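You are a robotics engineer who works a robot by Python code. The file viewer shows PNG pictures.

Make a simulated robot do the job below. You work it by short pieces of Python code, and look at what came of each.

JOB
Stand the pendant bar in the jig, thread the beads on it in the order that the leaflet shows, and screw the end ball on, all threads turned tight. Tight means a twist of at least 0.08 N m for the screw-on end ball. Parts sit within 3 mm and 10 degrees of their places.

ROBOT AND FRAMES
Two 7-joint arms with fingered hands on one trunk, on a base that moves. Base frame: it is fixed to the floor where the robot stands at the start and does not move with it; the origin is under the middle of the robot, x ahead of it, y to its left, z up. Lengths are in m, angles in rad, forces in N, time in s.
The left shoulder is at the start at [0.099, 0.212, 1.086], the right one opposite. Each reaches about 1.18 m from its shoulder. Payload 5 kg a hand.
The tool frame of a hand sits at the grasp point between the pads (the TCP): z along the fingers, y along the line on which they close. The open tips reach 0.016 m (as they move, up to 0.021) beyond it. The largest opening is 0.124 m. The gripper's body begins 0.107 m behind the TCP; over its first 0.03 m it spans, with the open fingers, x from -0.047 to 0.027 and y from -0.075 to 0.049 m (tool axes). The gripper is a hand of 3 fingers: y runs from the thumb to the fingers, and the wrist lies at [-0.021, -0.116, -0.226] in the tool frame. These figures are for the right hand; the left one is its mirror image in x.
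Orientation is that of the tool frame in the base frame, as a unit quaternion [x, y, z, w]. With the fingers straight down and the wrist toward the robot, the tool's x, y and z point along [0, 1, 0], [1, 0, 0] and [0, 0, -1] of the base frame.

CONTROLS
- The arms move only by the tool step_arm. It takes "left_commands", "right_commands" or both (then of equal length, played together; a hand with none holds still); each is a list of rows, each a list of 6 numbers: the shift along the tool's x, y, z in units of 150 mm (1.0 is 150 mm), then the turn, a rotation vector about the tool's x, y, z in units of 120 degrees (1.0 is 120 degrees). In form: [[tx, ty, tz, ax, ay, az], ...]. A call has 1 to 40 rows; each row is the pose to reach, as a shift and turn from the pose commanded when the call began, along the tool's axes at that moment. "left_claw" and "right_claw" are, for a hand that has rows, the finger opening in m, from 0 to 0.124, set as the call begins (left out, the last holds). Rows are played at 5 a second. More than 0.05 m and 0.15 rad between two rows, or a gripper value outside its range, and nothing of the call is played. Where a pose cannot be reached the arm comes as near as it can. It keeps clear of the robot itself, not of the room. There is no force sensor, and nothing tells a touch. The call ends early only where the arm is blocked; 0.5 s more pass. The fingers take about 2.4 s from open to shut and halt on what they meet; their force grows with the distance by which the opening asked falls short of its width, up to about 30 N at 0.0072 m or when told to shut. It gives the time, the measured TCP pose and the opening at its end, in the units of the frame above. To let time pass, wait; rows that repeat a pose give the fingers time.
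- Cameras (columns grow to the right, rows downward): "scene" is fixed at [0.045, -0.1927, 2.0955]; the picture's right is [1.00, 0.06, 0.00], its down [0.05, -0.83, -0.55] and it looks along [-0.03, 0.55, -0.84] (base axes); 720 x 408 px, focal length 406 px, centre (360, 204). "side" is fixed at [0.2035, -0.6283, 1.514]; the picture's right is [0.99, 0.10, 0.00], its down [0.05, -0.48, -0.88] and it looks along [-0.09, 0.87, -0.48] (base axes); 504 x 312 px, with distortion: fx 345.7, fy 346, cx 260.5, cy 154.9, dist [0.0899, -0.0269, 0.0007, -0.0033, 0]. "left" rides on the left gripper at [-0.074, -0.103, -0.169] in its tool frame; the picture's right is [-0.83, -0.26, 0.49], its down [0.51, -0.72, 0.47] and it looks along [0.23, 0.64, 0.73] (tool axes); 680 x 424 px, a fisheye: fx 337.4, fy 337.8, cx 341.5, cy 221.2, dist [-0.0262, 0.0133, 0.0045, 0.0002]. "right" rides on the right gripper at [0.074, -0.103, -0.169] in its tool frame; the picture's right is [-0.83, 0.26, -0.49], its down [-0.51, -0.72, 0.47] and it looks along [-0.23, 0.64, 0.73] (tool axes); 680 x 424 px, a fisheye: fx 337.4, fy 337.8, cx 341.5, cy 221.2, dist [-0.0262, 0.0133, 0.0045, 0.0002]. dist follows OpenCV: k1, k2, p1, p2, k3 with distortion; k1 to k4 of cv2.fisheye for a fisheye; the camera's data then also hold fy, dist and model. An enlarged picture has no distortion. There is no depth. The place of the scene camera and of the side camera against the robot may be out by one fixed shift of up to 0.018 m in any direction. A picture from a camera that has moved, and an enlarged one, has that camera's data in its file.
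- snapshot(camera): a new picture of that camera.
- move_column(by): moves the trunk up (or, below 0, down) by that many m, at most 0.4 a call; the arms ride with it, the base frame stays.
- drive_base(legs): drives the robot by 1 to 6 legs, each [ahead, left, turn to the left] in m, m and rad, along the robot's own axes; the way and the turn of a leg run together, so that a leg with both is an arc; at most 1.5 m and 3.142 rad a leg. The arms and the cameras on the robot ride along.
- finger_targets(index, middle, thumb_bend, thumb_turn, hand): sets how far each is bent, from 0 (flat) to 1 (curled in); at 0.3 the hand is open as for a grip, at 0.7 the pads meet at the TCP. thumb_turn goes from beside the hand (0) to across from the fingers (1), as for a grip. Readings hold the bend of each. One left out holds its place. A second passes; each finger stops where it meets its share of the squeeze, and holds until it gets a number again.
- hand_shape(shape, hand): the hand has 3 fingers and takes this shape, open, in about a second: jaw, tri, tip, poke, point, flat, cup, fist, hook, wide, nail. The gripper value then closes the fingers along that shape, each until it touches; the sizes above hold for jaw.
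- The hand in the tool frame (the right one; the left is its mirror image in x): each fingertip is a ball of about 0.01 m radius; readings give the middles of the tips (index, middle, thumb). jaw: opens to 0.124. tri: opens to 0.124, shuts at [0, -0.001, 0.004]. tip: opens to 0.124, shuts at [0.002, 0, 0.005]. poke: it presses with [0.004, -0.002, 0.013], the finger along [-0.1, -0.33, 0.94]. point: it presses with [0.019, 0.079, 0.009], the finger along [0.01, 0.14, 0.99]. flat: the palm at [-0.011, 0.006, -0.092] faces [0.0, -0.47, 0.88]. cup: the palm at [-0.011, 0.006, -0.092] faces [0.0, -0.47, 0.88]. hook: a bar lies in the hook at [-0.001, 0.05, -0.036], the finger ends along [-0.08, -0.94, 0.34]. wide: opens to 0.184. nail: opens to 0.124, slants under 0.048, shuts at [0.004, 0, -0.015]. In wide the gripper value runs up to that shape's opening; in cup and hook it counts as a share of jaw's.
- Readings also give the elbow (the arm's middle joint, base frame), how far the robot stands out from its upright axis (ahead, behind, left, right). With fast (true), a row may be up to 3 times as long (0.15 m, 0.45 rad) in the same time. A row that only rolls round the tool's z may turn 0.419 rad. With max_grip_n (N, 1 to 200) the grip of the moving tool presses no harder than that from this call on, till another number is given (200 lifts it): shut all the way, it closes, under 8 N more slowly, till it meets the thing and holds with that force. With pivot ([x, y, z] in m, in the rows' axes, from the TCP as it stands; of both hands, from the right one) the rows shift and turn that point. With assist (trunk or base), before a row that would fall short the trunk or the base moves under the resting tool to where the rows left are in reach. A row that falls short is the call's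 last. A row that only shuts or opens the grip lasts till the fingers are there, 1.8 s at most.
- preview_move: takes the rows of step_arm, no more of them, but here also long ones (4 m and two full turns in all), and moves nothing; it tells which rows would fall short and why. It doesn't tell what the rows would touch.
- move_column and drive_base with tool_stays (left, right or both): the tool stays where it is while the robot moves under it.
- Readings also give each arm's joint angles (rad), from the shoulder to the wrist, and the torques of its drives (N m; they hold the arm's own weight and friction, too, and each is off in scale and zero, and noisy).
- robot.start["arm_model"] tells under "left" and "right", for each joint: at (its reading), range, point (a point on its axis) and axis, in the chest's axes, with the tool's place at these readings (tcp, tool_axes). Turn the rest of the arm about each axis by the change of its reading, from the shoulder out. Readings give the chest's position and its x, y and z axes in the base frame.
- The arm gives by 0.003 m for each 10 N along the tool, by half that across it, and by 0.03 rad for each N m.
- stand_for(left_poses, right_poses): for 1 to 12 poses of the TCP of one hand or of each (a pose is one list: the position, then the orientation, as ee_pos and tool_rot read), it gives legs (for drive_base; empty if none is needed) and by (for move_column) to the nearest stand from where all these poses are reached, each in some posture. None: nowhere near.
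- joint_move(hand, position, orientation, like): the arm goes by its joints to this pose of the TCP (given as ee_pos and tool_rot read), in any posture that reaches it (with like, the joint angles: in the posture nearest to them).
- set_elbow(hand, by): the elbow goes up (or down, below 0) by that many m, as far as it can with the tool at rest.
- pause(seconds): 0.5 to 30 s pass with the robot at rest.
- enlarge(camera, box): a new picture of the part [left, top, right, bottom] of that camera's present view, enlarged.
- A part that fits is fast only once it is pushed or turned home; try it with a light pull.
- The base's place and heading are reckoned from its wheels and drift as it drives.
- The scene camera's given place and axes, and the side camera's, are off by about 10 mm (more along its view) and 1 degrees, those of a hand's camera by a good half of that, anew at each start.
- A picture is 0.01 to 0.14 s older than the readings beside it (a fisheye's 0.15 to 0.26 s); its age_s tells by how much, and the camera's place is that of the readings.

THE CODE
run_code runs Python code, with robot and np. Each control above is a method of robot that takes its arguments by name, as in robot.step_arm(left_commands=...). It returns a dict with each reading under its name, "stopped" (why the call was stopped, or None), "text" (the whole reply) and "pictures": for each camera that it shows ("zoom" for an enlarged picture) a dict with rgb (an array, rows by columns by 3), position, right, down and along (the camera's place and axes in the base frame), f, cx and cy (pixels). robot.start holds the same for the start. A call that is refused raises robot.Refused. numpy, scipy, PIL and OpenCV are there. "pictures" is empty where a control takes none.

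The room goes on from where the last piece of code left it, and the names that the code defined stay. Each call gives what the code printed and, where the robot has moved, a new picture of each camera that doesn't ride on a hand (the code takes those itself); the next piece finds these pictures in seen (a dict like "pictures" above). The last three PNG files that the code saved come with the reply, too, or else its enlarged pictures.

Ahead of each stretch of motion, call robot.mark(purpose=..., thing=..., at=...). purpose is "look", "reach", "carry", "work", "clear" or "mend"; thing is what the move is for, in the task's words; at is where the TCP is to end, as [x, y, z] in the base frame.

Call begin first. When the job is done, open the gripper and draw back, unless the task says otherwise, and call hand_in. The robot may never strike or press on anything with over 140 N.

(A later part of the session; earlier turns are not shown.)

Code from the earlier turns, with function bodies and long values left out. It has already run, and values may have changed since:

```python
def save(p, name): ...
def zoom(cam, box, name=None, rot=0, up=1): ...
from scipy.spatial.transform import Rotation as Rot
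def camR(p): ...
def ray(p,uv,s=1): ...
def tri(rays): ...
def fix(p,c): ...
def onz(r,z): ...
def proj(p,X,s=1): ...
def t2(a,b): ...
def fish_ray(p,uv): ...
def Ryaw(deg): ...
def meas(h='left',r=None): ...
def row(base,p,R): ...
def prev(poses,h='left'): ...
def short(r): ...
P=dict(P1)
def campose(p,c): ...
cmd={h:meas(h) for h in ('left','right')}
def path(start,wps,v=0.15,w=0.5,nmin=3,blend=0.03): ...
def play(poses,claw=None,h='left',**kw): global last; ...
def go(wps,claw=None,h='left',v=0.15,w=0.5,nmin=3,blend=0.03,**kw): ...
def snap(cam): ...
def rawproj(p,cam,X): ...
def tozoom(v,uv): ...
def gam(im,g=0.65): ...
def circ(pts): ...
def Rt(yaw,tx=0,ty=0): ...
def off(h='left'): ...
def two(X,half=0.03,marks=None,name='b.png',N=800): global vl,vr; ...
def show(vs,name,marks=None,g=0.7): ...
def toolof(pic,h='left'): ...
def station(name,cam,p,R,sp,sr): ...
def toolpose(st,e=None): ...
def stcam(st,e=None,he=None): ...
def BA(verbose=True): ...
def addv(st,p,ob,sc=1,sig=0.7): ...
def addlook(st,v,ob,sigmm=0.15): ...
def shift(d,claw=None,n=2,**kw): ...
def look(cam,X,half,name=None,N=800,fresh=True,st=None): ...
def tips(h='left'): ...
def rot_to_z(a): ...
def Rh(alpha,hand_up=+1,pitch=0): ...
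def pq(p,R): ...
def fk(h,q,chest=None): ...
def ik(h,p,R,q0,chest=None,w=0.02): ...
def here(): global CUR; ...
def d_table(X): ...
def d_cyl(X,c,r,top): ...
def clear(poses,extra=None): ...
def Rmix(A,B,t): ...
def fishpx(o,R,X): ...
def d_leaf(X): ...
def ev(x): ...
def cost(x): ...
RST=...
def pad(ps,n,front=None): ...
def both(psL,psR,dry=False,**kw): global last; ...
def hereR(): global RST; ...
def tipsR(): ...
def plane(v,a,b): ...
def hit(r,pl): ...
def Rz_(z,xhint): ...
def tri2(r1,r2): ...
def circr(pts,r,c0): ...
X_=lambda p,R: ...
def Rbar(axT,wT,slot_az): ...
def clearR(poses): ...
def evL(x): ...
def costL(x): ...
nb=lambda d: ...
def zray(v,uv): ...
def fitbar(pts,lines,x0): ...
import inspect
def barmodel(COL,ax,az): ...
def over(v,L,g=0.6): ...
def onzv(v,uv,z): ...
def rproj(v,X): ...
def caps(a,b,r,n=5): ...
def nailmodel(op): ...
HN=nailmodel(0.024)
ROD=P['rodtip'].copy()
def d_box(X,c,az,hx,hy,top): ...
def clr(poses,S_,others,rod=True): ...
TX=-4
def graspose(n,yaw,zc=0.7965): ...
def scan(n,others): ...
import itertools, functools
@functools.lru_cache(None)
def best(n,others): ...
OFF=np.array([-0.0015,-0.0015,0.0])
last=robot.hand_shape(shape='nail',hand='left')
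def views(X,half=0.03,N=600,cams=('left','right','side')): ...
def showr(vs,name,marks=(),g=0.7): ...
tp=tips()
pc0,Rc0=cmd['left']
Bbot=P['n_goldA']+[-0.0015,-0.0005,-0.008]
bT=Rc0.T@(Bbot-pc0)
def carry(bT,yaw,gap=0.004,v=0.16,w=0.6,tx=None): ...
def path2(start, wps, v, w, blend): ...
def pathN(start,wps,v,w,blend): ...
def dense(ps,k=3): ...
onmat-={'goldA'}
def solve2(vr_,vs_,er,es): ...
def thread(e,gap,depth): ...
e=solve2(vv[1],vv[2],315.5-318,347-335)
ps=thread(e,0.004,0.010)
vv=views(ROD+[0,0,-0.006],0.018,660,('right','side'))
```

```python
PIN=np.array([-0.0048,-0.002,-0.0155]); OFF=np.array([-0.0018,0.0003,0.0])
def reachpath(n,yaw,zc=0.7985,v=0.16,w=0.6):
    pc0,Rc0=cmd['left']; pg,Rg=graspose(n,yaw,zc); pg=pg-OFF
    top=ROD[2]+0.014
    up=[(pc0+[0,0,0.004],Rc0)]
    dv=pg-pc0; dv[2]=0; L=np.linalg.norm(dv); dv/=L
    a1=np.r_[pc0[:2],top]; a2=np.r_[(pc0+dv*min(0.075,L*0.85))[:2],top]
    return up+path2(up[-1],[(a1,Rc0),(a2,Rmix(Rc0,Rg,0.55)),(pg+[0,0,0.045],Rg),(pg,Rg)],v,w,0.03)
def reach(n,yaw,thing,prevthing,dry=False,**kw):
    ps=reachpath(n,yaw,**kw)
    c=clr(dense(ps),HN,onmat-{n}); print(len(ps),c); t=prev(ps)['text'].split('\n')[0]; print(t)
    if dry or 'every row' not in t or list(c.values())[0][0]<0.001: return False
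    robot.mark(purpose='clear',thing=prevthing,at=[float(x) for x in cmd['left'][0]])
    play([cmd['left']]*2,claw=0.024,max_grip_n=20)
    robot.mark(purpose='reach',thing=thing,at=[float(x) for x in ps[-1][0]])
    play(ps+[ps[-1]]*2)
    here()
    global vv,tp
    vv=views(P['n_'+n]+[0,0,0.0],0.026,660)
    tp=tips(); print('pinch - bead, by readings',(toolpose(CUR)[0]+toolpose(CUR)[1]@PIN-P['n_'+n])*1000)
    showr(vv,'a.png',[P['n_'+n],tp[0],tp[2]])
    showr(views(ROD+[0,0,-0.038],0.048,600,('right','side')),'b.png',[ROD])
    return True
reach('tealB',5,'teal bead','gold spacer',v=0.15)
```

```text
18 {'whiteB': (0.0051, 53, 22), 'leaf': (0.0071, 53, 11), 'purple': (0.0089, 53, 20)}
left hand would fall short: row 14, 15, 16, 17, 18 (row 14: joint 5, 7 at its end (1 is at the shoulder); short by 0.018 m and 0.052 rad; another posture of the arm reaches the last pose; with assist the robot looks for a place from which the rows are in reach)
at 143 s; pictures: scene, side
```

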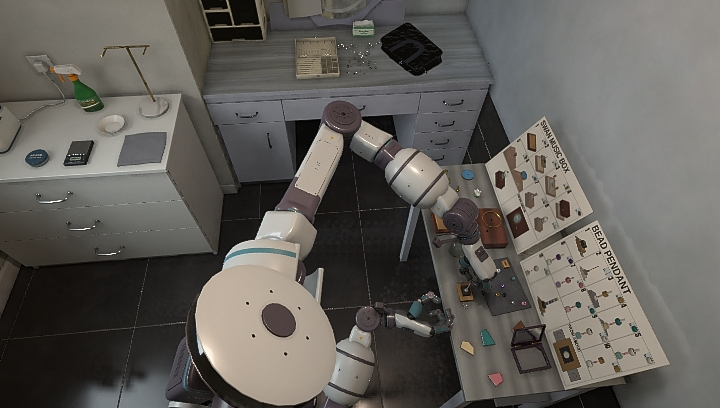

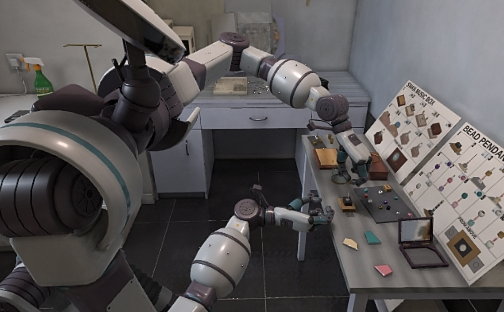

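```python
print(last['left_joint angles'],last['left_elbow'],[j['range'] for j in robot.start['arm_model']['left']['joints']] if 'joints' in robot.start['arm_model']['left'] else robot.start['arm_model']['left'])
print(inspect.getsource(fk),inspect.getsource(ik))
for n,ys in [('tealB',(-110,-105,-20,-10,0)),('tealA',(-135,-60,-10,20,30)),('whiteA',(-130,-120,20,35,50)),('purple',(-45,5)),('goldB',(-80,))]:
    for y in ys:
        print(n,y,prev(reachpath(n,y,v=0.15))['text'].split('\n')[0][:150])
```

```text
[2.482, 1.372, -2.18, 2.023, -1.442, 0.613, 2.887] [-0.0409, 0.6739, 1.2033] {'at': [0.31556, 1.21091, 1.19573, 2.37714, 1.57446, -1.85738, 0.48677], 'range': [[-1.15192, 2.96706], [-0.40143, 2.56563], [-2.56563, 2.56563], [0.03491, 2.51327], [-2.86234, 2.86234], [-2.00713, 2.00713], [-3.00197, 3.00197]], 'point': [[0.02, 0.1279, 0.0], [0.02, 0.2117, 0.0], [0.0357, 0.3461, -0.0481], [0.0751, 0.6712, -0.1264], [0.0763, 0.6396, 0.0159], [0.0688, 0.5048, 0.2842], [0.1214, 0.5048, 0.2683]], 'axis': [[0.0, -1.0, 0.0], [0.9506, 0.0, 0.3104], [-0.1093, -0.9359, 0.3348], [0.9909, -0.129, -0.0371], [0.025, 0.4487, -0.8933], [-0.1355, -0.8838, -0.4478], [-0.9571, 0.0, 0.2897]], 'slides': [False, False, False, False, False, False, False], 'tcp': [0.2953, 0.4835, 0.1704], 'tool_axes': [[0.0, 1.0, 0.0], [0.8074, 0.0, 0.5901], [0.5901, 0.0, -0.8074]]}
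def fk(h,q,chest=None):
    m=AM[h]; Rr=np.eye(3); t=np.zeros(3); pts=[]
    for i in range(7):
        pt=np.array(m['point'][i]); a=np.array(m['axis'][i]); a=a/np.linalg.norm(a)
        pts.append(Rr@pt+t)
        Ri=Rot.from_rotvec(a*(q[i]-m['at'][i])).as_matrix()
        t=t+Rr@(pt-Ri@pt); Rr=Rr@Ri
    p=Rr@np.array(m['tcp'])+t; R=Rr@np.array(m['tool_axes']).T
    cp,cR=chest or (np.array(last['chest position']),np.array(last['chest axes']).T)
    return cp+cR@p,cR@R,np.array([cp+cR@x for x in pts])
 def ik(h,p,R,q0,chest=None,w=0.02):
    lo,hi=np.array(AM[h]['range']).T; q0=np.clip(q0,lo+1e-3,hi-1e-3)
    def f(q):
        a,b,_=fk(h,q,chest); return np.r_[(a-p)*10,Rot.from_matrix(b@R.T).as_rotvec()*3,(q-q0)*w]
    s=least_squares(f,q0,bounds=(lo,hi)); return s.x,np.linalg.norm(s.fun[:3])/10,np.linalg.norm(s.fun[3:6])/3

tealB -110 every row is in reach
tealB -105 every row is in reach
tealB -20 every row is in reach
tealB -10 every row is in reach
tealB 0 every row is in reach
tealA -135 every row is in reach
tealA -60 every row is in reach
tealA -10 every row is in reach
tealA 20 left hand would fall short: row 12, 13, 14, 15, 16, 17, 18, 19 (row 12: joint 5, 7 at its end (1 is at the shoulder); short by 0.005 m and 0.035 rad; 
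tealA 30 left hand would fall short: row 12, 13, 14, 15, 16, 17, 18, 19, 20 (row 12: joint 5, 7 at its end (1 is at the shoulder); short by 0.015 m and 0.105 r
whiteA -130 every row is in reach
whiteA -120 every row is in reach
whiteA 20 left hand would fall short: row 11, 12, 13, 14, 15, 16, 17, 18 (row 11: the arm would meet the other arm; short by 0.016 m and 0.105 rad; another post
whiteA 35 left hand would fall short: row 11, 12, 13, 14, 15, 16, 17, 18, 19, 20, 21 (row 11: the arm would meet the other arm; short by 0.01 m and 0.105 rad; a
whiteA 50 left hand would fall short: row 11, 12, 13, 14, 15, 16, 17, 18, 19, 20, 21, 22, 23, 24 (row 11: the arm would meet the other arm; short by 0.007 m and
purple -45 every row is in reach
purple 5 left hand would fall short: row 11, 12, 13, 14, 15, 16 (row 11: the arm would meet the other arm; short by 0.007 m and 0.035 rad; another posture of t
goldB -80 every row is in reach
at 143 s; pictures: scene, side
```

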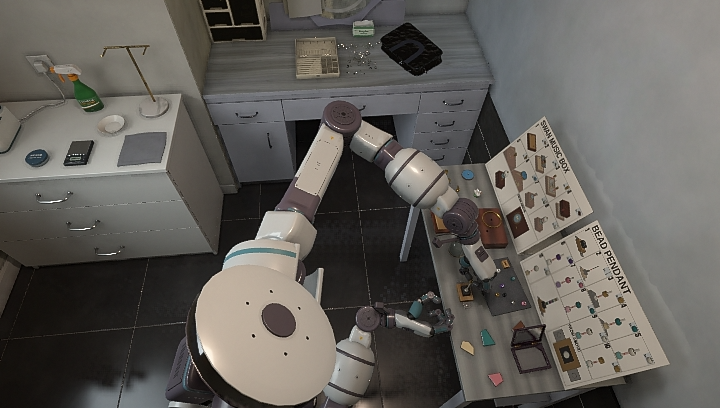

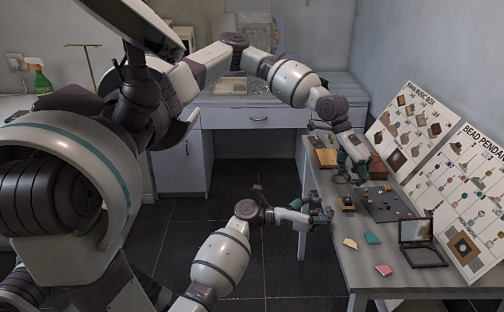

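```python
@functools.lru_cache(None)
def best2(n,others):
    o=[]
    for yaw in range(-160,-9,3):
        c=clr([graspose(n,yaw,0.7985)],HN,others); k=list(c)[0]; o.append((min(c[k][0]*1000,6)-abs(yaw+45)*0.03,yaw,round(c[k][0]*1000,1),k))
    return max(o)
for t,w in itertools.product('AB','AB'):
    ot={'A':'B','B':'A'}
    seq=['teal'+t,'white'+w,'purple','pink','teal'+ot[t],'white'+ot[w],'goldB','ball']
    left=set(onmat); res=[]
    for n in seq:
        left-={n}; res.append((n,)+best2(n,frozenset(left))[1:])
    print(res)
```

```text
[('tealA', -58, 6.7, 'red'), ('whiteA', -115, 6.4, 'red'), ('purple', -43, 6.1, 'black'), ('pink', -46, 9.9, 'leaf'), ('tealB', -103, 6.9, 'holder'), ('whiteB', -76, 5.7, 'holder'), ('goldB', -64, 6.6, 'red'), ('ball', -82, 6.7, 'black')]
[('tealA', -58, 6.7, 'red'), ('whiteB', -67, 4.9, 'holder'), ('purple', -43, 6.1, 'black'), ('pink', -46, 9.9, 'leaf'), ('tealB', -19, 6.4, 'holder'), ('whiteA', -13, 6.5, 'black'), ('goldB', -64, 6.6, 'red'), ('ball', -82, 6.7, 'black')]
[('tealB', -103, 6.9, 'holder'), ('whiteA', -115, 6.4, 'red'), ('purple', -43, 6.1, 'black'), ('pink', -46, 9.9, 'leaf'), ('tealA', -58, 6.7, 'red'), ('whiteB', -76, 5.7, 'holder'), ('goldB', -64, 6.6, 'red'), ('ball', -82, 6.7, 'black')]
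[('tealB', -103, 6.9, 'holder'), ('whiteB', -43, 4.5, 'holder'), ('purple', -43, 6.1, 'black'), ('pink', -46, 9.9, 'leaf'), ('tealA', -58, 6.7, 'red'), ('whiteA', -13, 6.5, 'black'), ('goldB', -64, 6.6, 'red'), ('ball', -82, 6.7, 'black')]
at 143 s; pictures: none, as the robot has not moved
```

```python
for y in (-55,-58,-61,-64):
    print(y,clr([graspose('tealA',y,0.7985)],HN,onmat-{'tealA'}),clr(dense(reachpath('tealA',y,v=0.15)),HN,onmat-{'tealA'}))
print(HN[[20,21,22,23,24,25,26,27,28,29,30]].round(3))
vd=look('side',[0.384,0.503,0.83],0.07,N=700); vd2=look('right',[0.384,0.503,0.83],0.07,N=700,st=RST)
mk=[np.array([0.384+0.036*np.cos(t),0.503+0.036*np.sin(t),z]) for t in np.linspace(0,6.28,12) for z in (0.785,0.875)]
showr([vd,vd2],'a.png',mk)
```

```text
-55 {'dome': (0.0055, 0, 27), 'red': (0.0079, 0, 0), 'whiteB': (0.0153, 0, 34)} {'dome': (0.005, 23, 27), 'red': (0.0079, 32, 0), 'rod': (0.0094, 0, 15)}
-58 {'red': (0.0067, 0, 0), 'dome': (0.0074, 0, 27), 'whiteA': (0.0152, 0, 4)} {'dome': (0.0066, 25, 27), 'red': (0.0067, 35, 0), 'rod': (0.0094, 0, 15)}
-61 {'red': (0.0055, 0, 0), 'dome': (0.0095, 0, 27), 'whiteA': (0.0133, 0, 4)} {'red': (0.0055, 35, 0), 'dome': (0.0085, 25, 27), 'rod': (0.0094, 0, 15)}
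-64 {'red': (0.0042, 0, 0), 'whiteA': (0.0115, 0, 4), 'dome': (0.0118, 0, 27)} {'red': (0.0042, 35, 0), 'rod': (0.0094, 0, 15), 'dome': (0.0106, 25, 27)}
[[-0.005 -0.05  -0.023  0.012]
 [ 0.    -0.05  -0.023  0.012]
 [ 0.005 -0.05  -0.023  0.012]
 [ 0.    -0.05  -0.023  0.014]
 [ 0.    -0.052 -0.036  0.014]
 [ 0.    -0.053 -0.048  0.014]
 [ 0.    -0.055 -0.06   0.014]
 [ 0.    -0.055 -0.06   0.022]
 [ 0.    -0.052 -0.08   0.022]
 [ 0.    -0.048 -0.1    0.022]
 [ 0.014  0.005 -0.036  0.013]]
at 143 s; pictures: a.png
```

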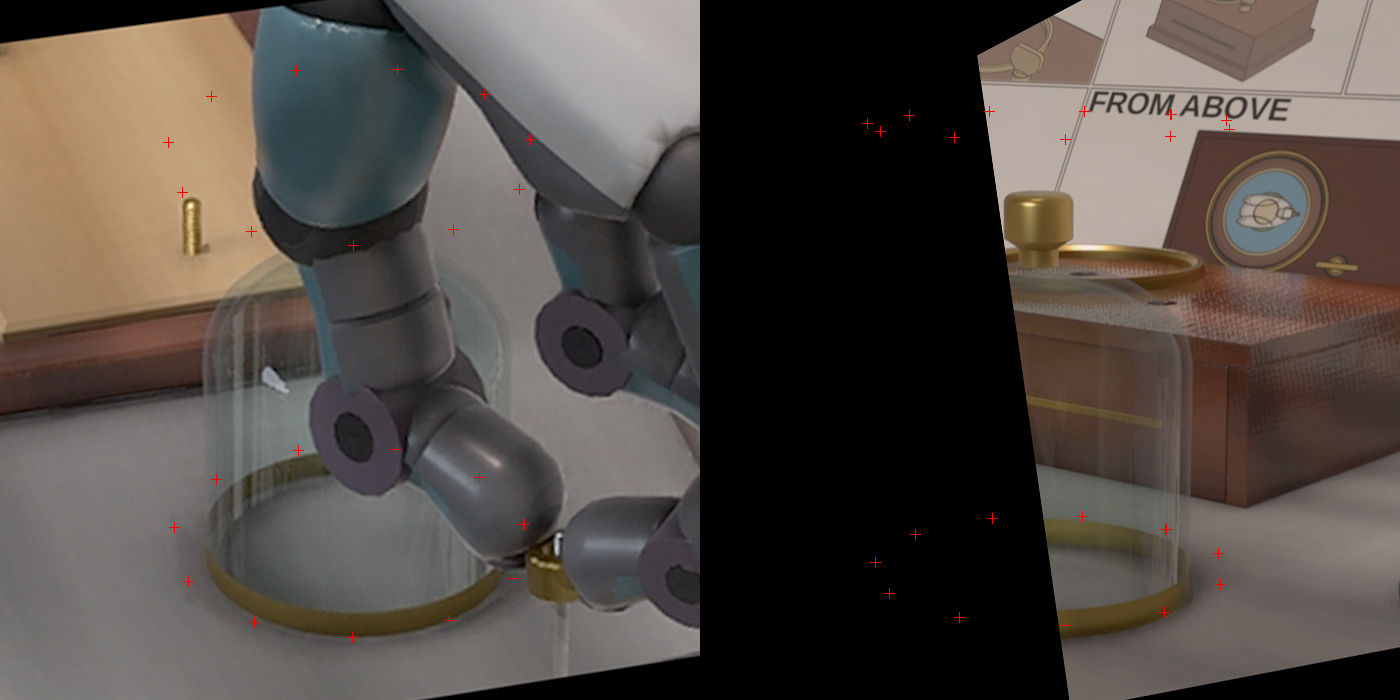

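```python
reach('tealA',-56,'teal bead','gold spacer',v=0.13)
```

```text
13 {'dome': (0.0054, 27, 27), 'red': (0.0075, 38, 0), 'rod': (0.0094, 0, 15)}
every row is in reach
t 144.0 stopped None pos [0.4004 0.3408 0.8749] err mm [-1.3304 -1.3395 -0.2083] rot err mrad [-4.1982  1.0837 -3.3348] gap 0.0246 tips [[-0.005, 0.0216, -0.0139], [0.013, -0.0039, -0.0568], [-0.0023, -0.0231, -0.0156]]
t 147.1 stopped None pos [0.4768 0.4303 0.7829] err mm [-1.8692 -0.511  -0.2773] rot err mrad [ 2.5305  1.185  -0.5179] gap 0.0247 tips [[-0.005, 0.0216, -0.0139], [0.013, -0.0039, -0.0568], [-0.0024, -0.0233, -0.0166]]
L62 tool at [0.4765 0.4307 0.7833] read-cmd [-2.5301 -0.5898  0.3164]
pinch - bead, by readings [-0.352  -0.4761  3.9565]
at 147 s; pictures: scene, side, a.png, b.png
```

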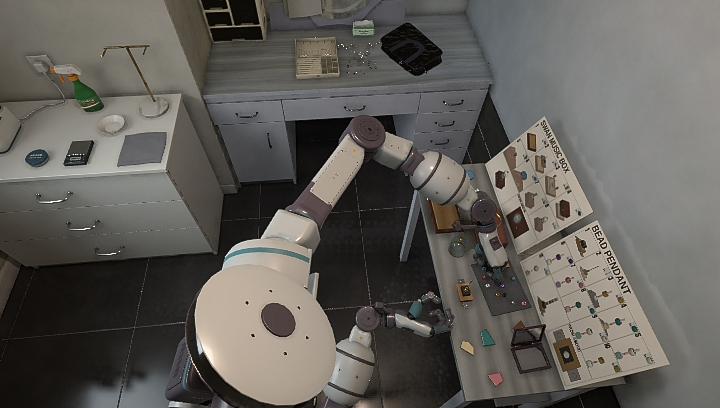

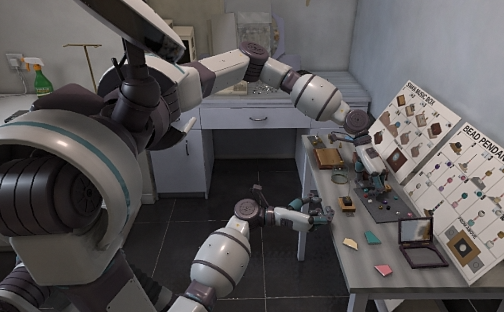

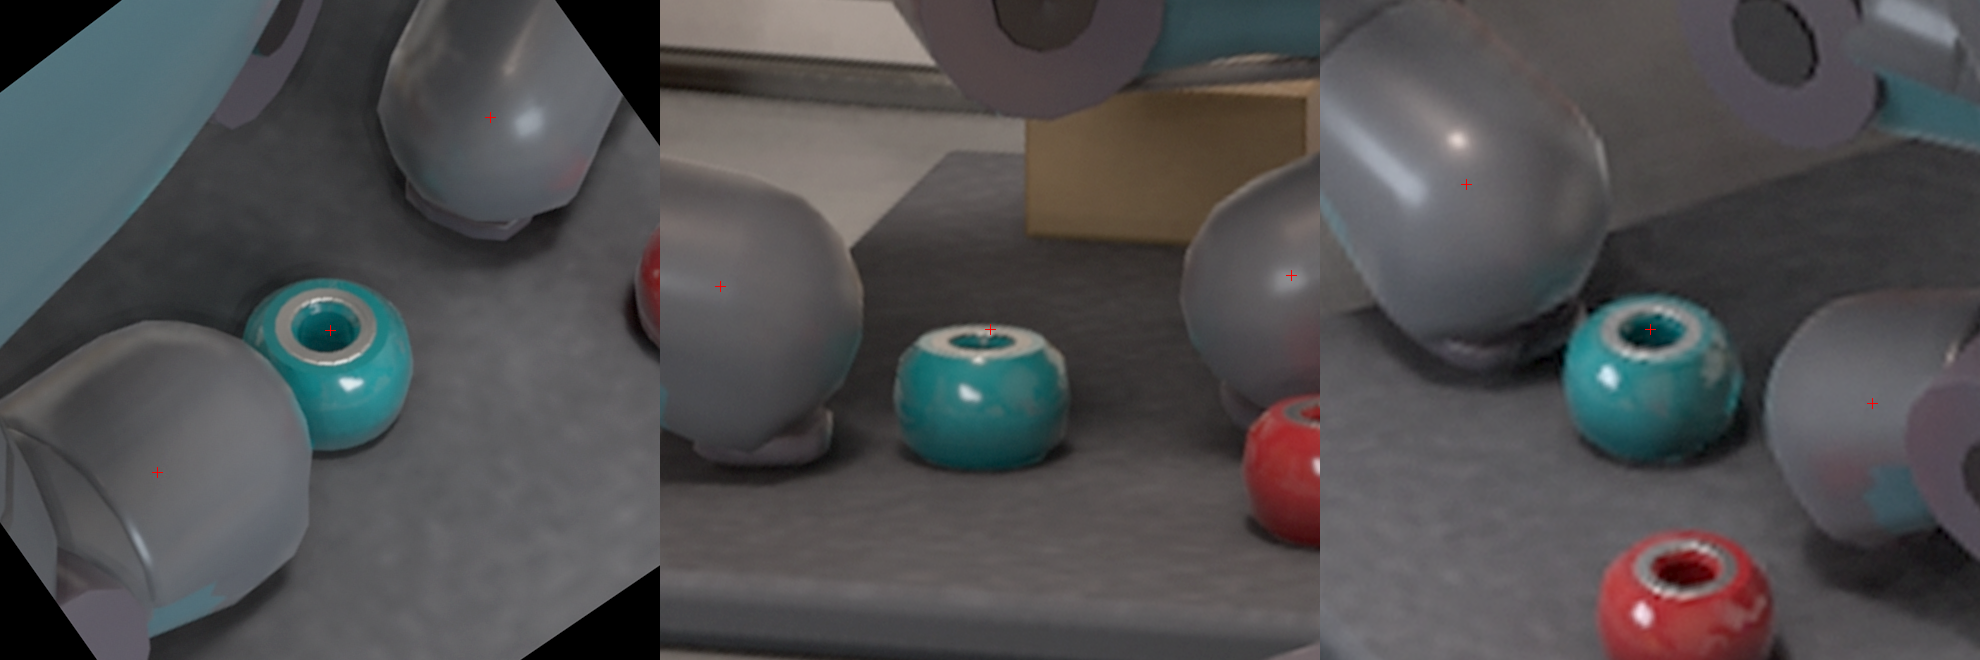

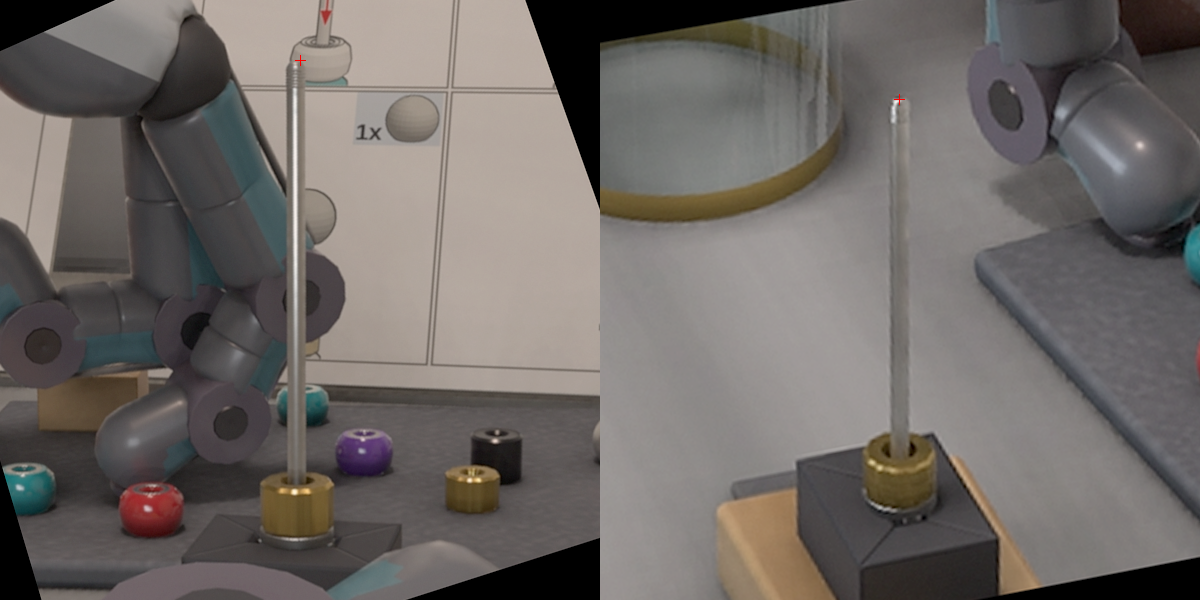

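```python
def pinch(n,F=5):
    global vv,tp
    play([cmd['left']]*3,claw=0.0,max_grip_n=F)
    here()
    vv=views(P['n_'+n]+[0,0,-0.002],0.02,560)
    tp=tips(); print((tp[0]+tp[2])/2-P['n_'+n])
    showr(vv,'a.png',[P['n_'+n]])
pinch('tealA')
```

```text
t 149.2 stopped None pos [0.4774 0.4299 0.7844] err mm [-1.2692 -0.911   1.2227] rot err mrad [ 2.5305  1.185  -0.5179] gap 0.0038 tips [[-0.0067, 0.0095, -0.0136], [0.0127, -0.0036, -0.0668], [-0.0031, -0.0158, -0.016]]
L63 tool at [0.4765 0.4305 0.7839] read-cmd [-2.6058 -0.8902  1.3853]
[-0.0011  0.0002  0.0037]
at 149 s; pictures: scene, side, a.png
```

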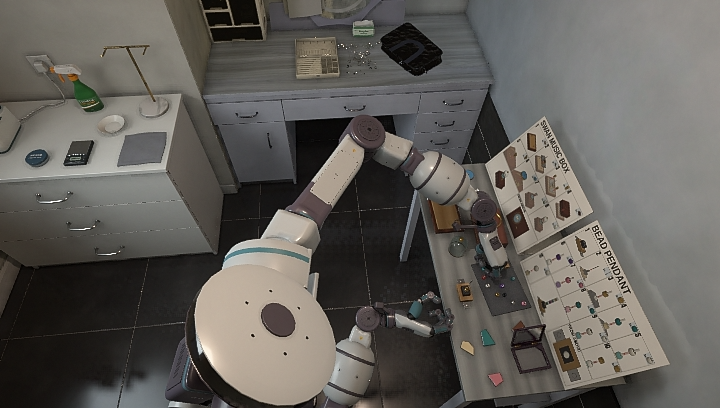

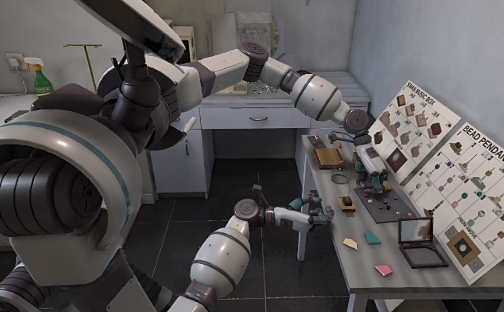

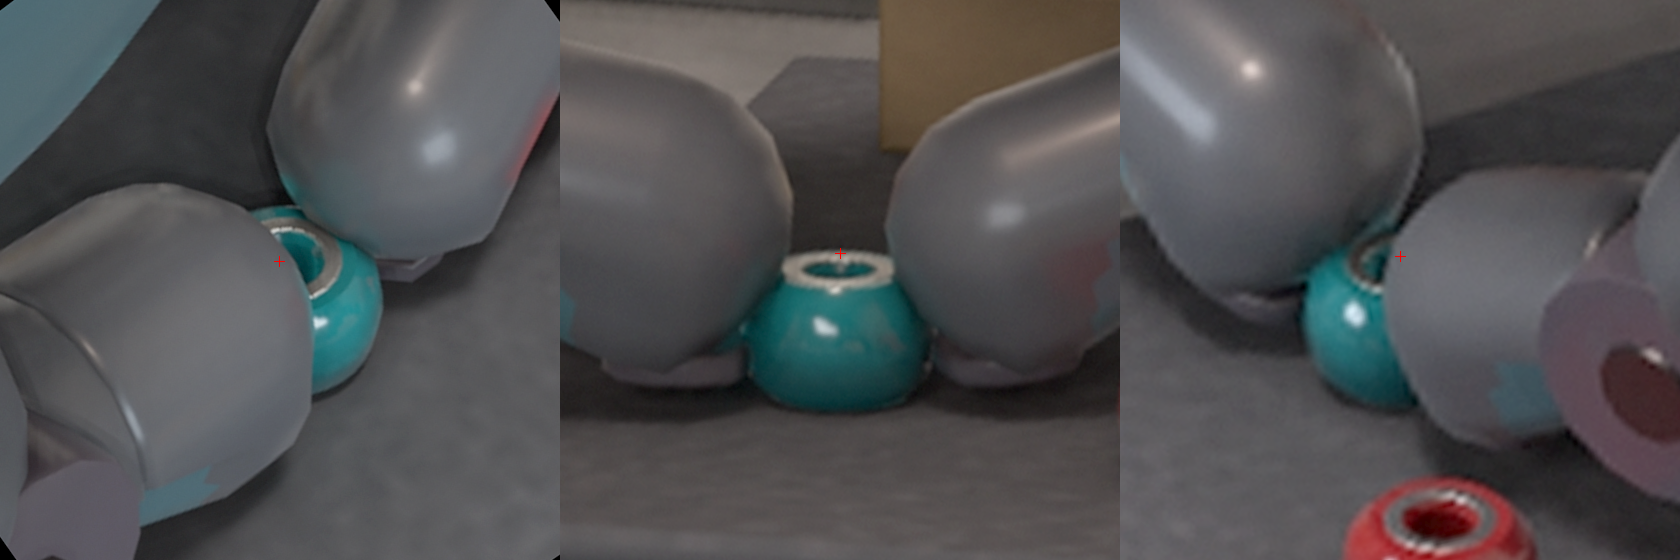

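```python
pc0,Rc0=cmd['left']
bT=Rc0.T@(P['n_tealA']+[0,0,-0.0095-0.001]-pc0); print(bT*1000)
ps=carry(bT,-45,v=0.13)
onmat-={'tealA'}
robot.mark(purpose='carry',thing='teal bead',at=[float(x) for x in ps[-1][0]])
play(ps[:2]+[ps[1]])
vv=views(P['n_tealA']+[0,0,0.004],0.02,560,('right','side'))
showr(vv,'a.png',[P['n_tealA']])
```

```text
[-6.1245 -4.2493 -1.3286]
t 150.1 stopped None pos [0.4775 0.4291 0.7926] err mm [-1.1692 -1.711   0.4227] rot err mrad [ 1.9462  3.0962 -0.5846] gap 0.0034 tips [[-0.0067, 0.0095, -0.0136], [0.0132, -0.0042, -0.0678], [-0.0026, -0.0166, -0.0163]]
at 150 s; pictures: scene, side, a.png
```

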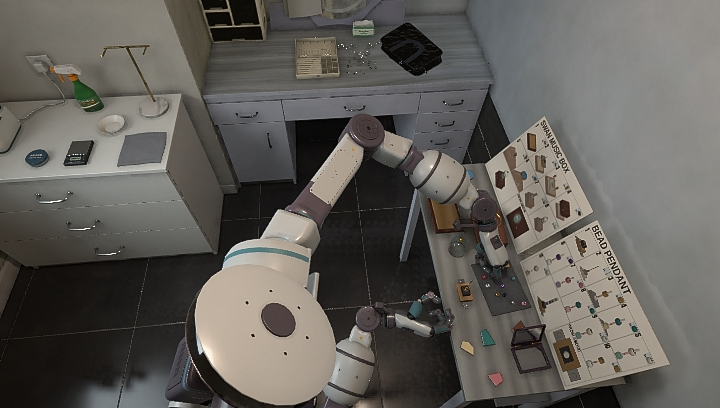

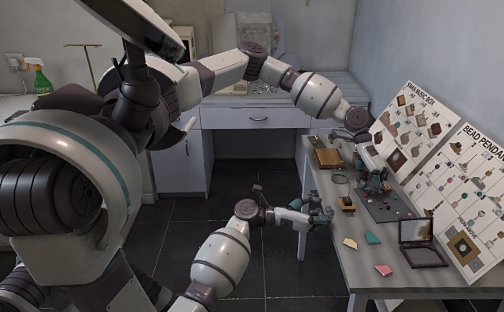

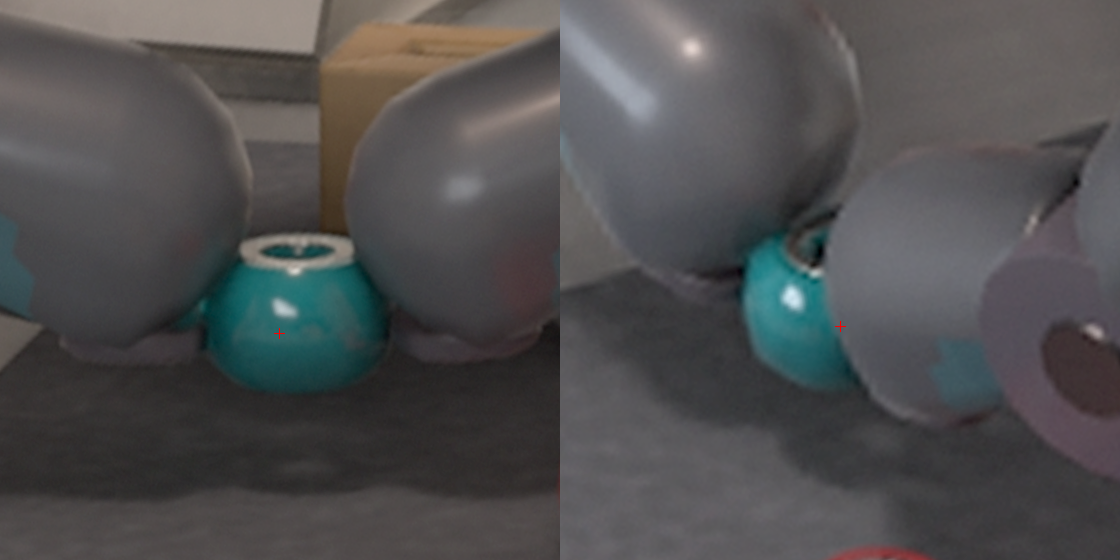

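```python
def hover(ps):
    global vv
    c=clr(dense(ps),nailmodel(0.008),onmat); t=prev(ps)['text'].split('\n')[0]; print(len(ps),c,t)
    if 'every row' not in t or list(c.values())[0][0]<0.001: return False
    play(ps+[ps[-1]]*2)
    vv=views(ROD+[0,0,0.004],0.018,660,('left','right','side'))
    showr(vv[1:],'a.png',[ROD])
    return True
hover(ps[2:])
```

```text
11 {'dome': (0.0059, 4, 27), 'rod': (0.0115, 32, 15), 'red': (0.0147, 0, 0)} every row is in reach
t 152.8 stopped None pos [0.4016 0.3418 0.8927] err mm [-0.6198 -0.2226  1.492 ] rot err mrad [ 0.3773  0.6645 -7.6737] gap 0.0034 tips [[-0.0067, 0.0095, -0.0136], [0.0132, -0.0042, -0.0678], [-0.0026, -0.0166, -0.0163]]
at 153 s; pictures: scene, side, a.png
```

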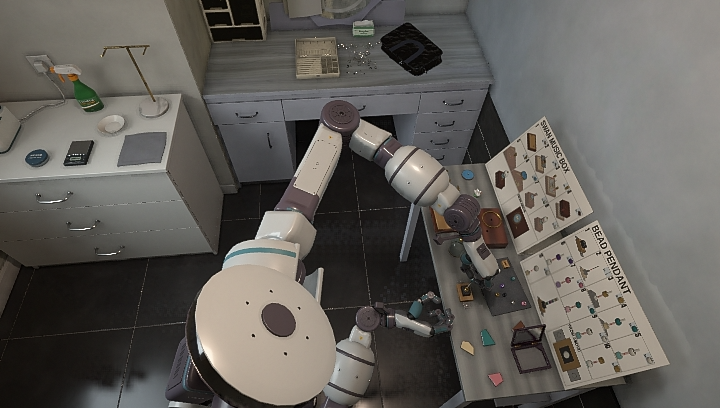

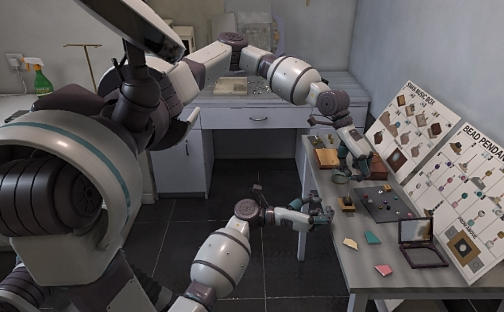

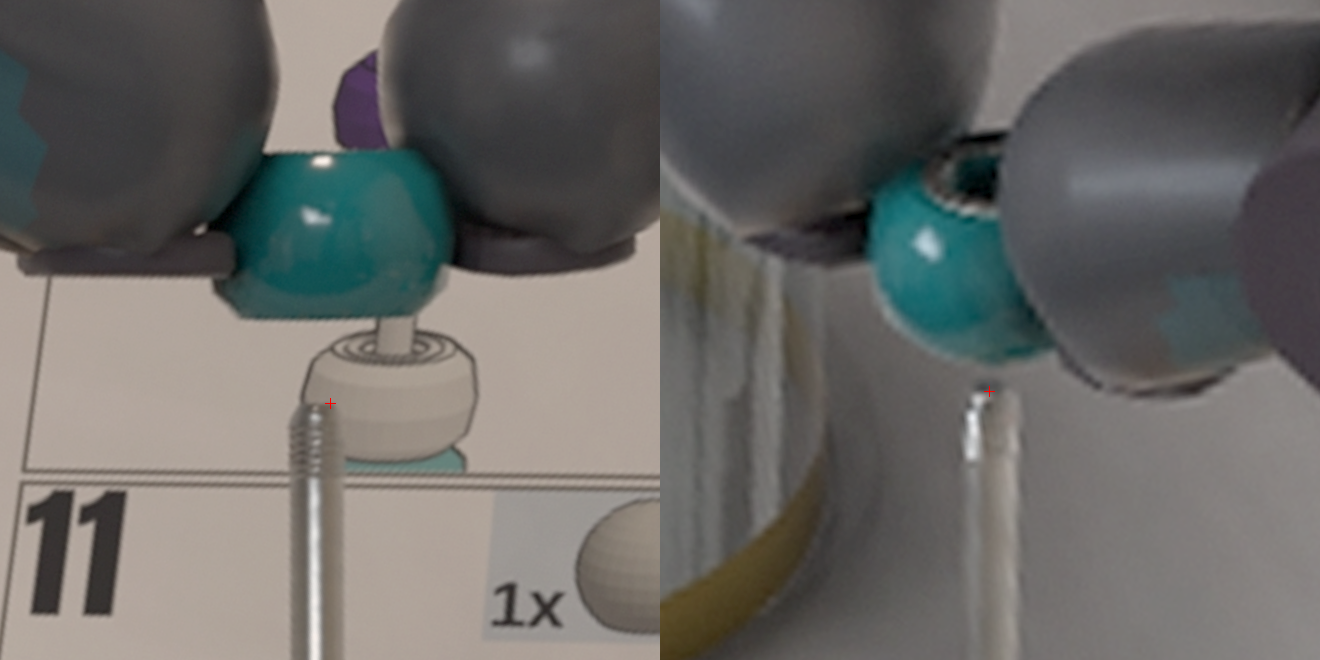

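```python
def puton(er,es,gap,thing,depth=0.011):
    global vv
    e=solve2(vv[1],vv[2],er,es); print(e*1000)
    ps=thread(e,gap,depth)
    robot.mark(purpose='carry',thing=thing,at=[float(x) for x in ps[-1][0]])
    play(ps+[ps[-1]])
    showr(views(ROD+[0,0,-0.006],0.018,500,('right','side')),'a.png',[ROD])
puton(12,1,0.0046,'teal bead')
```

```text
[-0.0902 -0.7243]
t 154.4 stopped None pos [0.4001 0.3419 0.8759] err mm [-2.2101 -0.8469  0.292 ] rot err mrad [-3.2351  3.7979  1.0853] gap 0.0034 tips [[-0.0067, 0.0095, -0.0136], [0.0132, -0.0042, -0.0678], [-0.0026, -0.0166, -0.0163]]
at 154 s; pictures: scene, side, a.png
```

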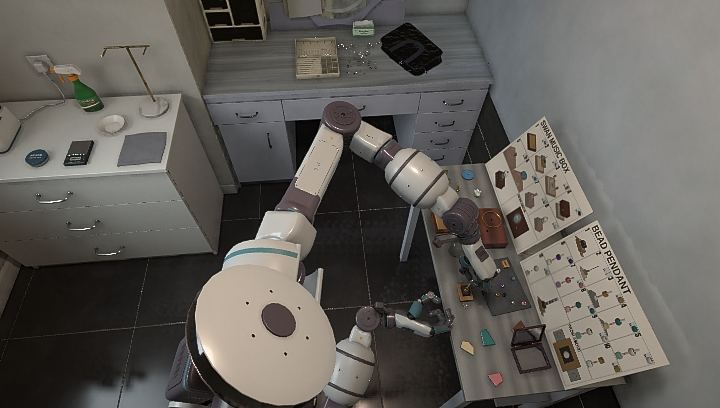

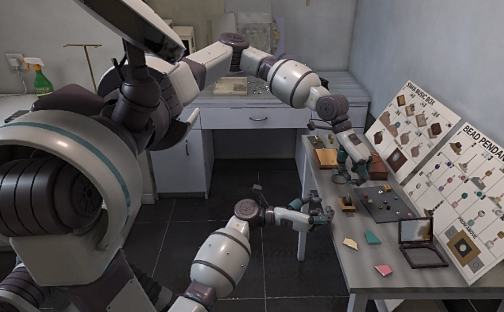

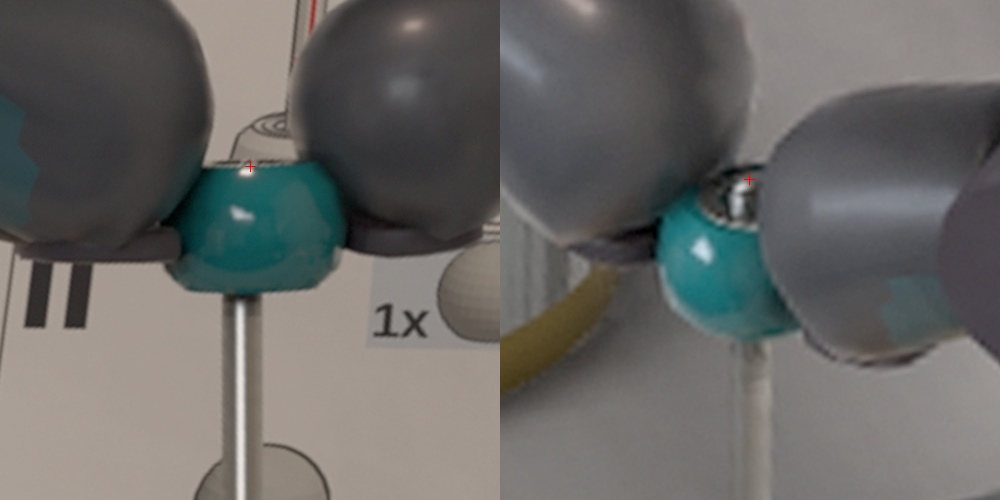

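```python
for y in (-109,-112,-115,-118,-121): print(y,clr([graspose('whiteA',y,0.798)],HN,onmat-{'whiteA'}))
reach('whiteA',-116,'white bead','teal bead',v=0.14,w=0.7,zc=0.798)
```

```text
-109 {'red': (0.0041, 0, 15), 'whiteB': (0.0077, 0, 22), 'goldB': (0.0155, 0, 31)}
-112 {'red': (0.0052, 0, 15), 'whiteB': (0.007, 0, 22), 'goldB': (0.0157, 0, 31)}
-115 {'red': (0.0063, 0, 15), 'whiteB': (0.0063, 0, 23), 'goldB': (0.0161, 0, 31)}
-118 {'whiteB': (0.0056, 0, 23), 'red': (0.0074, 0, 15), 'goldB': (0.0165, 0, 31)}
-121 {'whiteB': (0.0052, 0, 23), 'red': (0.0085, 0, 15), 'goldB': (0.0168, 0, 30)}
18 {'whiteB': (0.006, 53, 23), 'red': (0.0067, 53, 15), 'rod': (0.0096, 0, 15)}
every row is in reach
t 155.9 stopped None pos [0.4002 0.3419 0.8761] err mm [-2.1101 -0.8469  0.492 ] rot err mrad [-0.6234  2.7161  1.1765] gap 0.025 tips [[-0.0046, 0.0221, -0.0144], [0.0124, -0.0036, -0.0569], [-0.0017, -0.0229, -0.0169]]
t 160.0 stopped None pos [0.4789 0.363  0.7834] err mm [-0.9512 -0.1265  0.7227] rot err mrad [-3.7898  1.2395  1.7068] gap 0.025 tips [[-0.0046, 0.0221, -0.0144], [0.0124, -0.0036, -0.0569], [-0.0017, -0.0229, -0.0169]]
L64 tool at [0.4785 0.3629 0.7829] read-cmd [-0.8036 -0.7549  0.3616]
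pinch - bead, by readings [ 0.4786 -0.4554  3.0835]
at 160 s; pictures: scene, side, a.png, b.png
```

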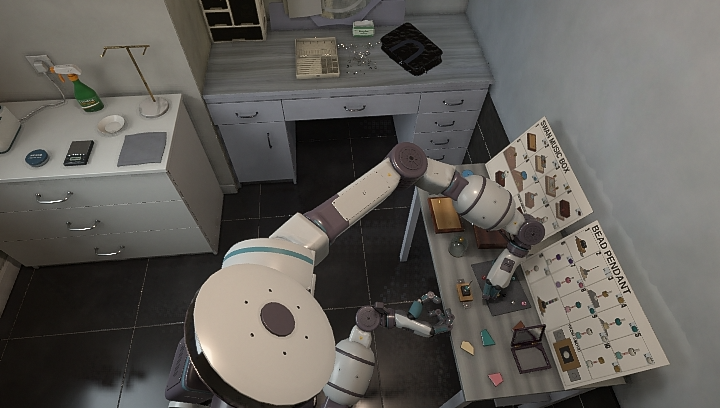

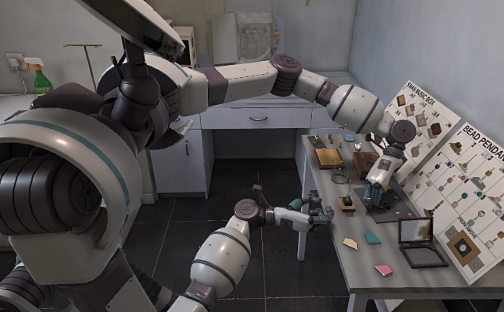

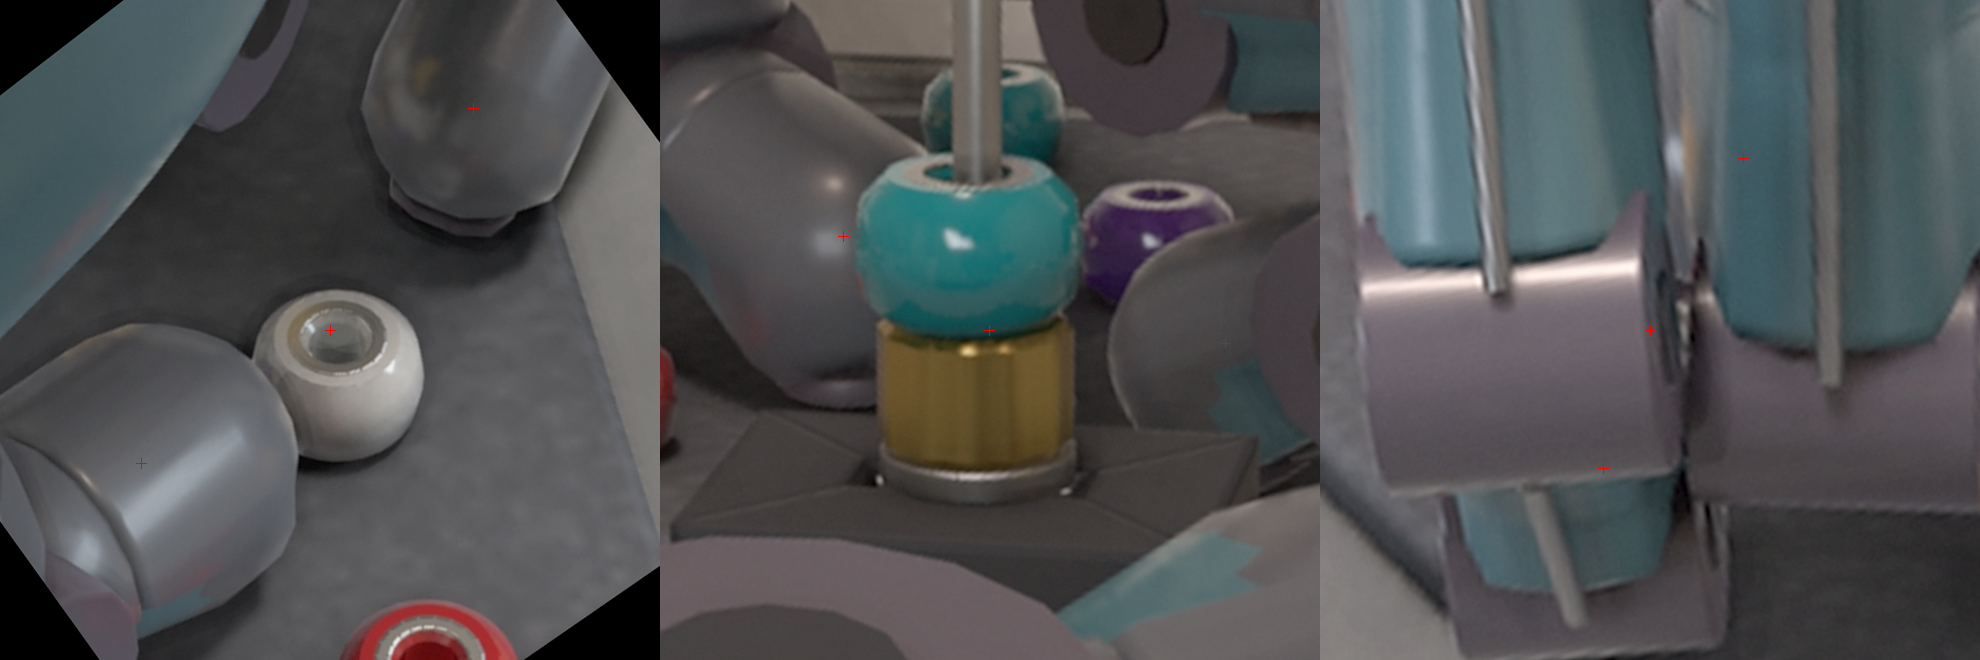

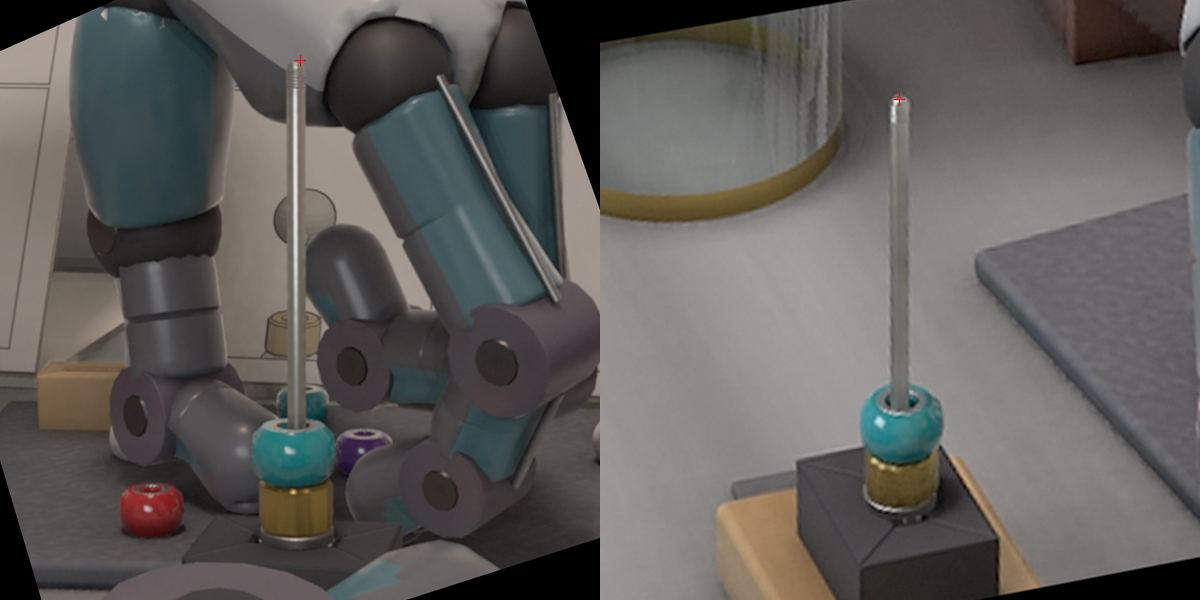

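```python
def beadoff(n,uv):
    pT_,RT_=toolpose(CUR); X=onzv(vv[0],uv,P['n_'+n][2]); o=RT_.T@(X-pT_-RT_@PIN); return o,X
def pinch(n,uv=None,F=5,dz=0):
    global vv,tp,bT
    pc0,Rc0=cmd['left']; d_=np.zeros(3)
    if uv is not None:
        o,X=beadoff(n,uv); pT_,RT_=toolpose(CUR); d_=X-pT_-RT_@PIN; d_[2]=0
        lat=Rc0[:,0]*(d_@Rc0[:,0]); print('bead off in tool',o*1000)
        d_=lat if abs(d_@Rc0[:,0])>0.0008 else np.zeros(3)
    d_[2]=dz
    if np.linalg.norm(d_)>0: play([(pc0+d_,Rc0)])
    play([cmd['left']]*3,claw=0.0,max_grip_n=F)
    here()
    vv=views(P['n_'+n]+[0,0,-0.002],0.02,560)
    tp=tips(); print((tp[0]+tp[2])/2-P['n_'+n])
    showr(vv,'a.png',[P['n_'+n]])
pinch('whiteA',(338,339))
```

```text
bead off in tool [-1.665  -0.9043  3.0201]
t 160.6 stopped None pos [0.477  0.364  0.7848] err mm [-1.3621  0.1472  2.1227] rot err mrad [-2.2921 -1.1574  1.7592] gap 0.025 tips [[-0.0046, 0.0221, -0.0144], [0.0124, -0.0036, -0.0569], [-0.0017, -0.0229, -0.0169]]
t 162.7 stopped None pos [0.4765 0.3629 0.7844] err mm [-1.8621 -0.9528  1.7227] rot err mrad [-3.8046  1.1713 -0.2405] gap 0.0045 tips [[-0.006, 0.011, -0.0142], [0.0123, -0.0054, -0.0677], [-0.0026, -0.016, -0.0158]]
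L65 tool at [0.4763 0.3635 0.7838] read-cmd [-2.2567 -0.9115  2.2825]
[-0.0011  0.0004  0.0035]
at 163 s; pictures: scene, side, a.png
```

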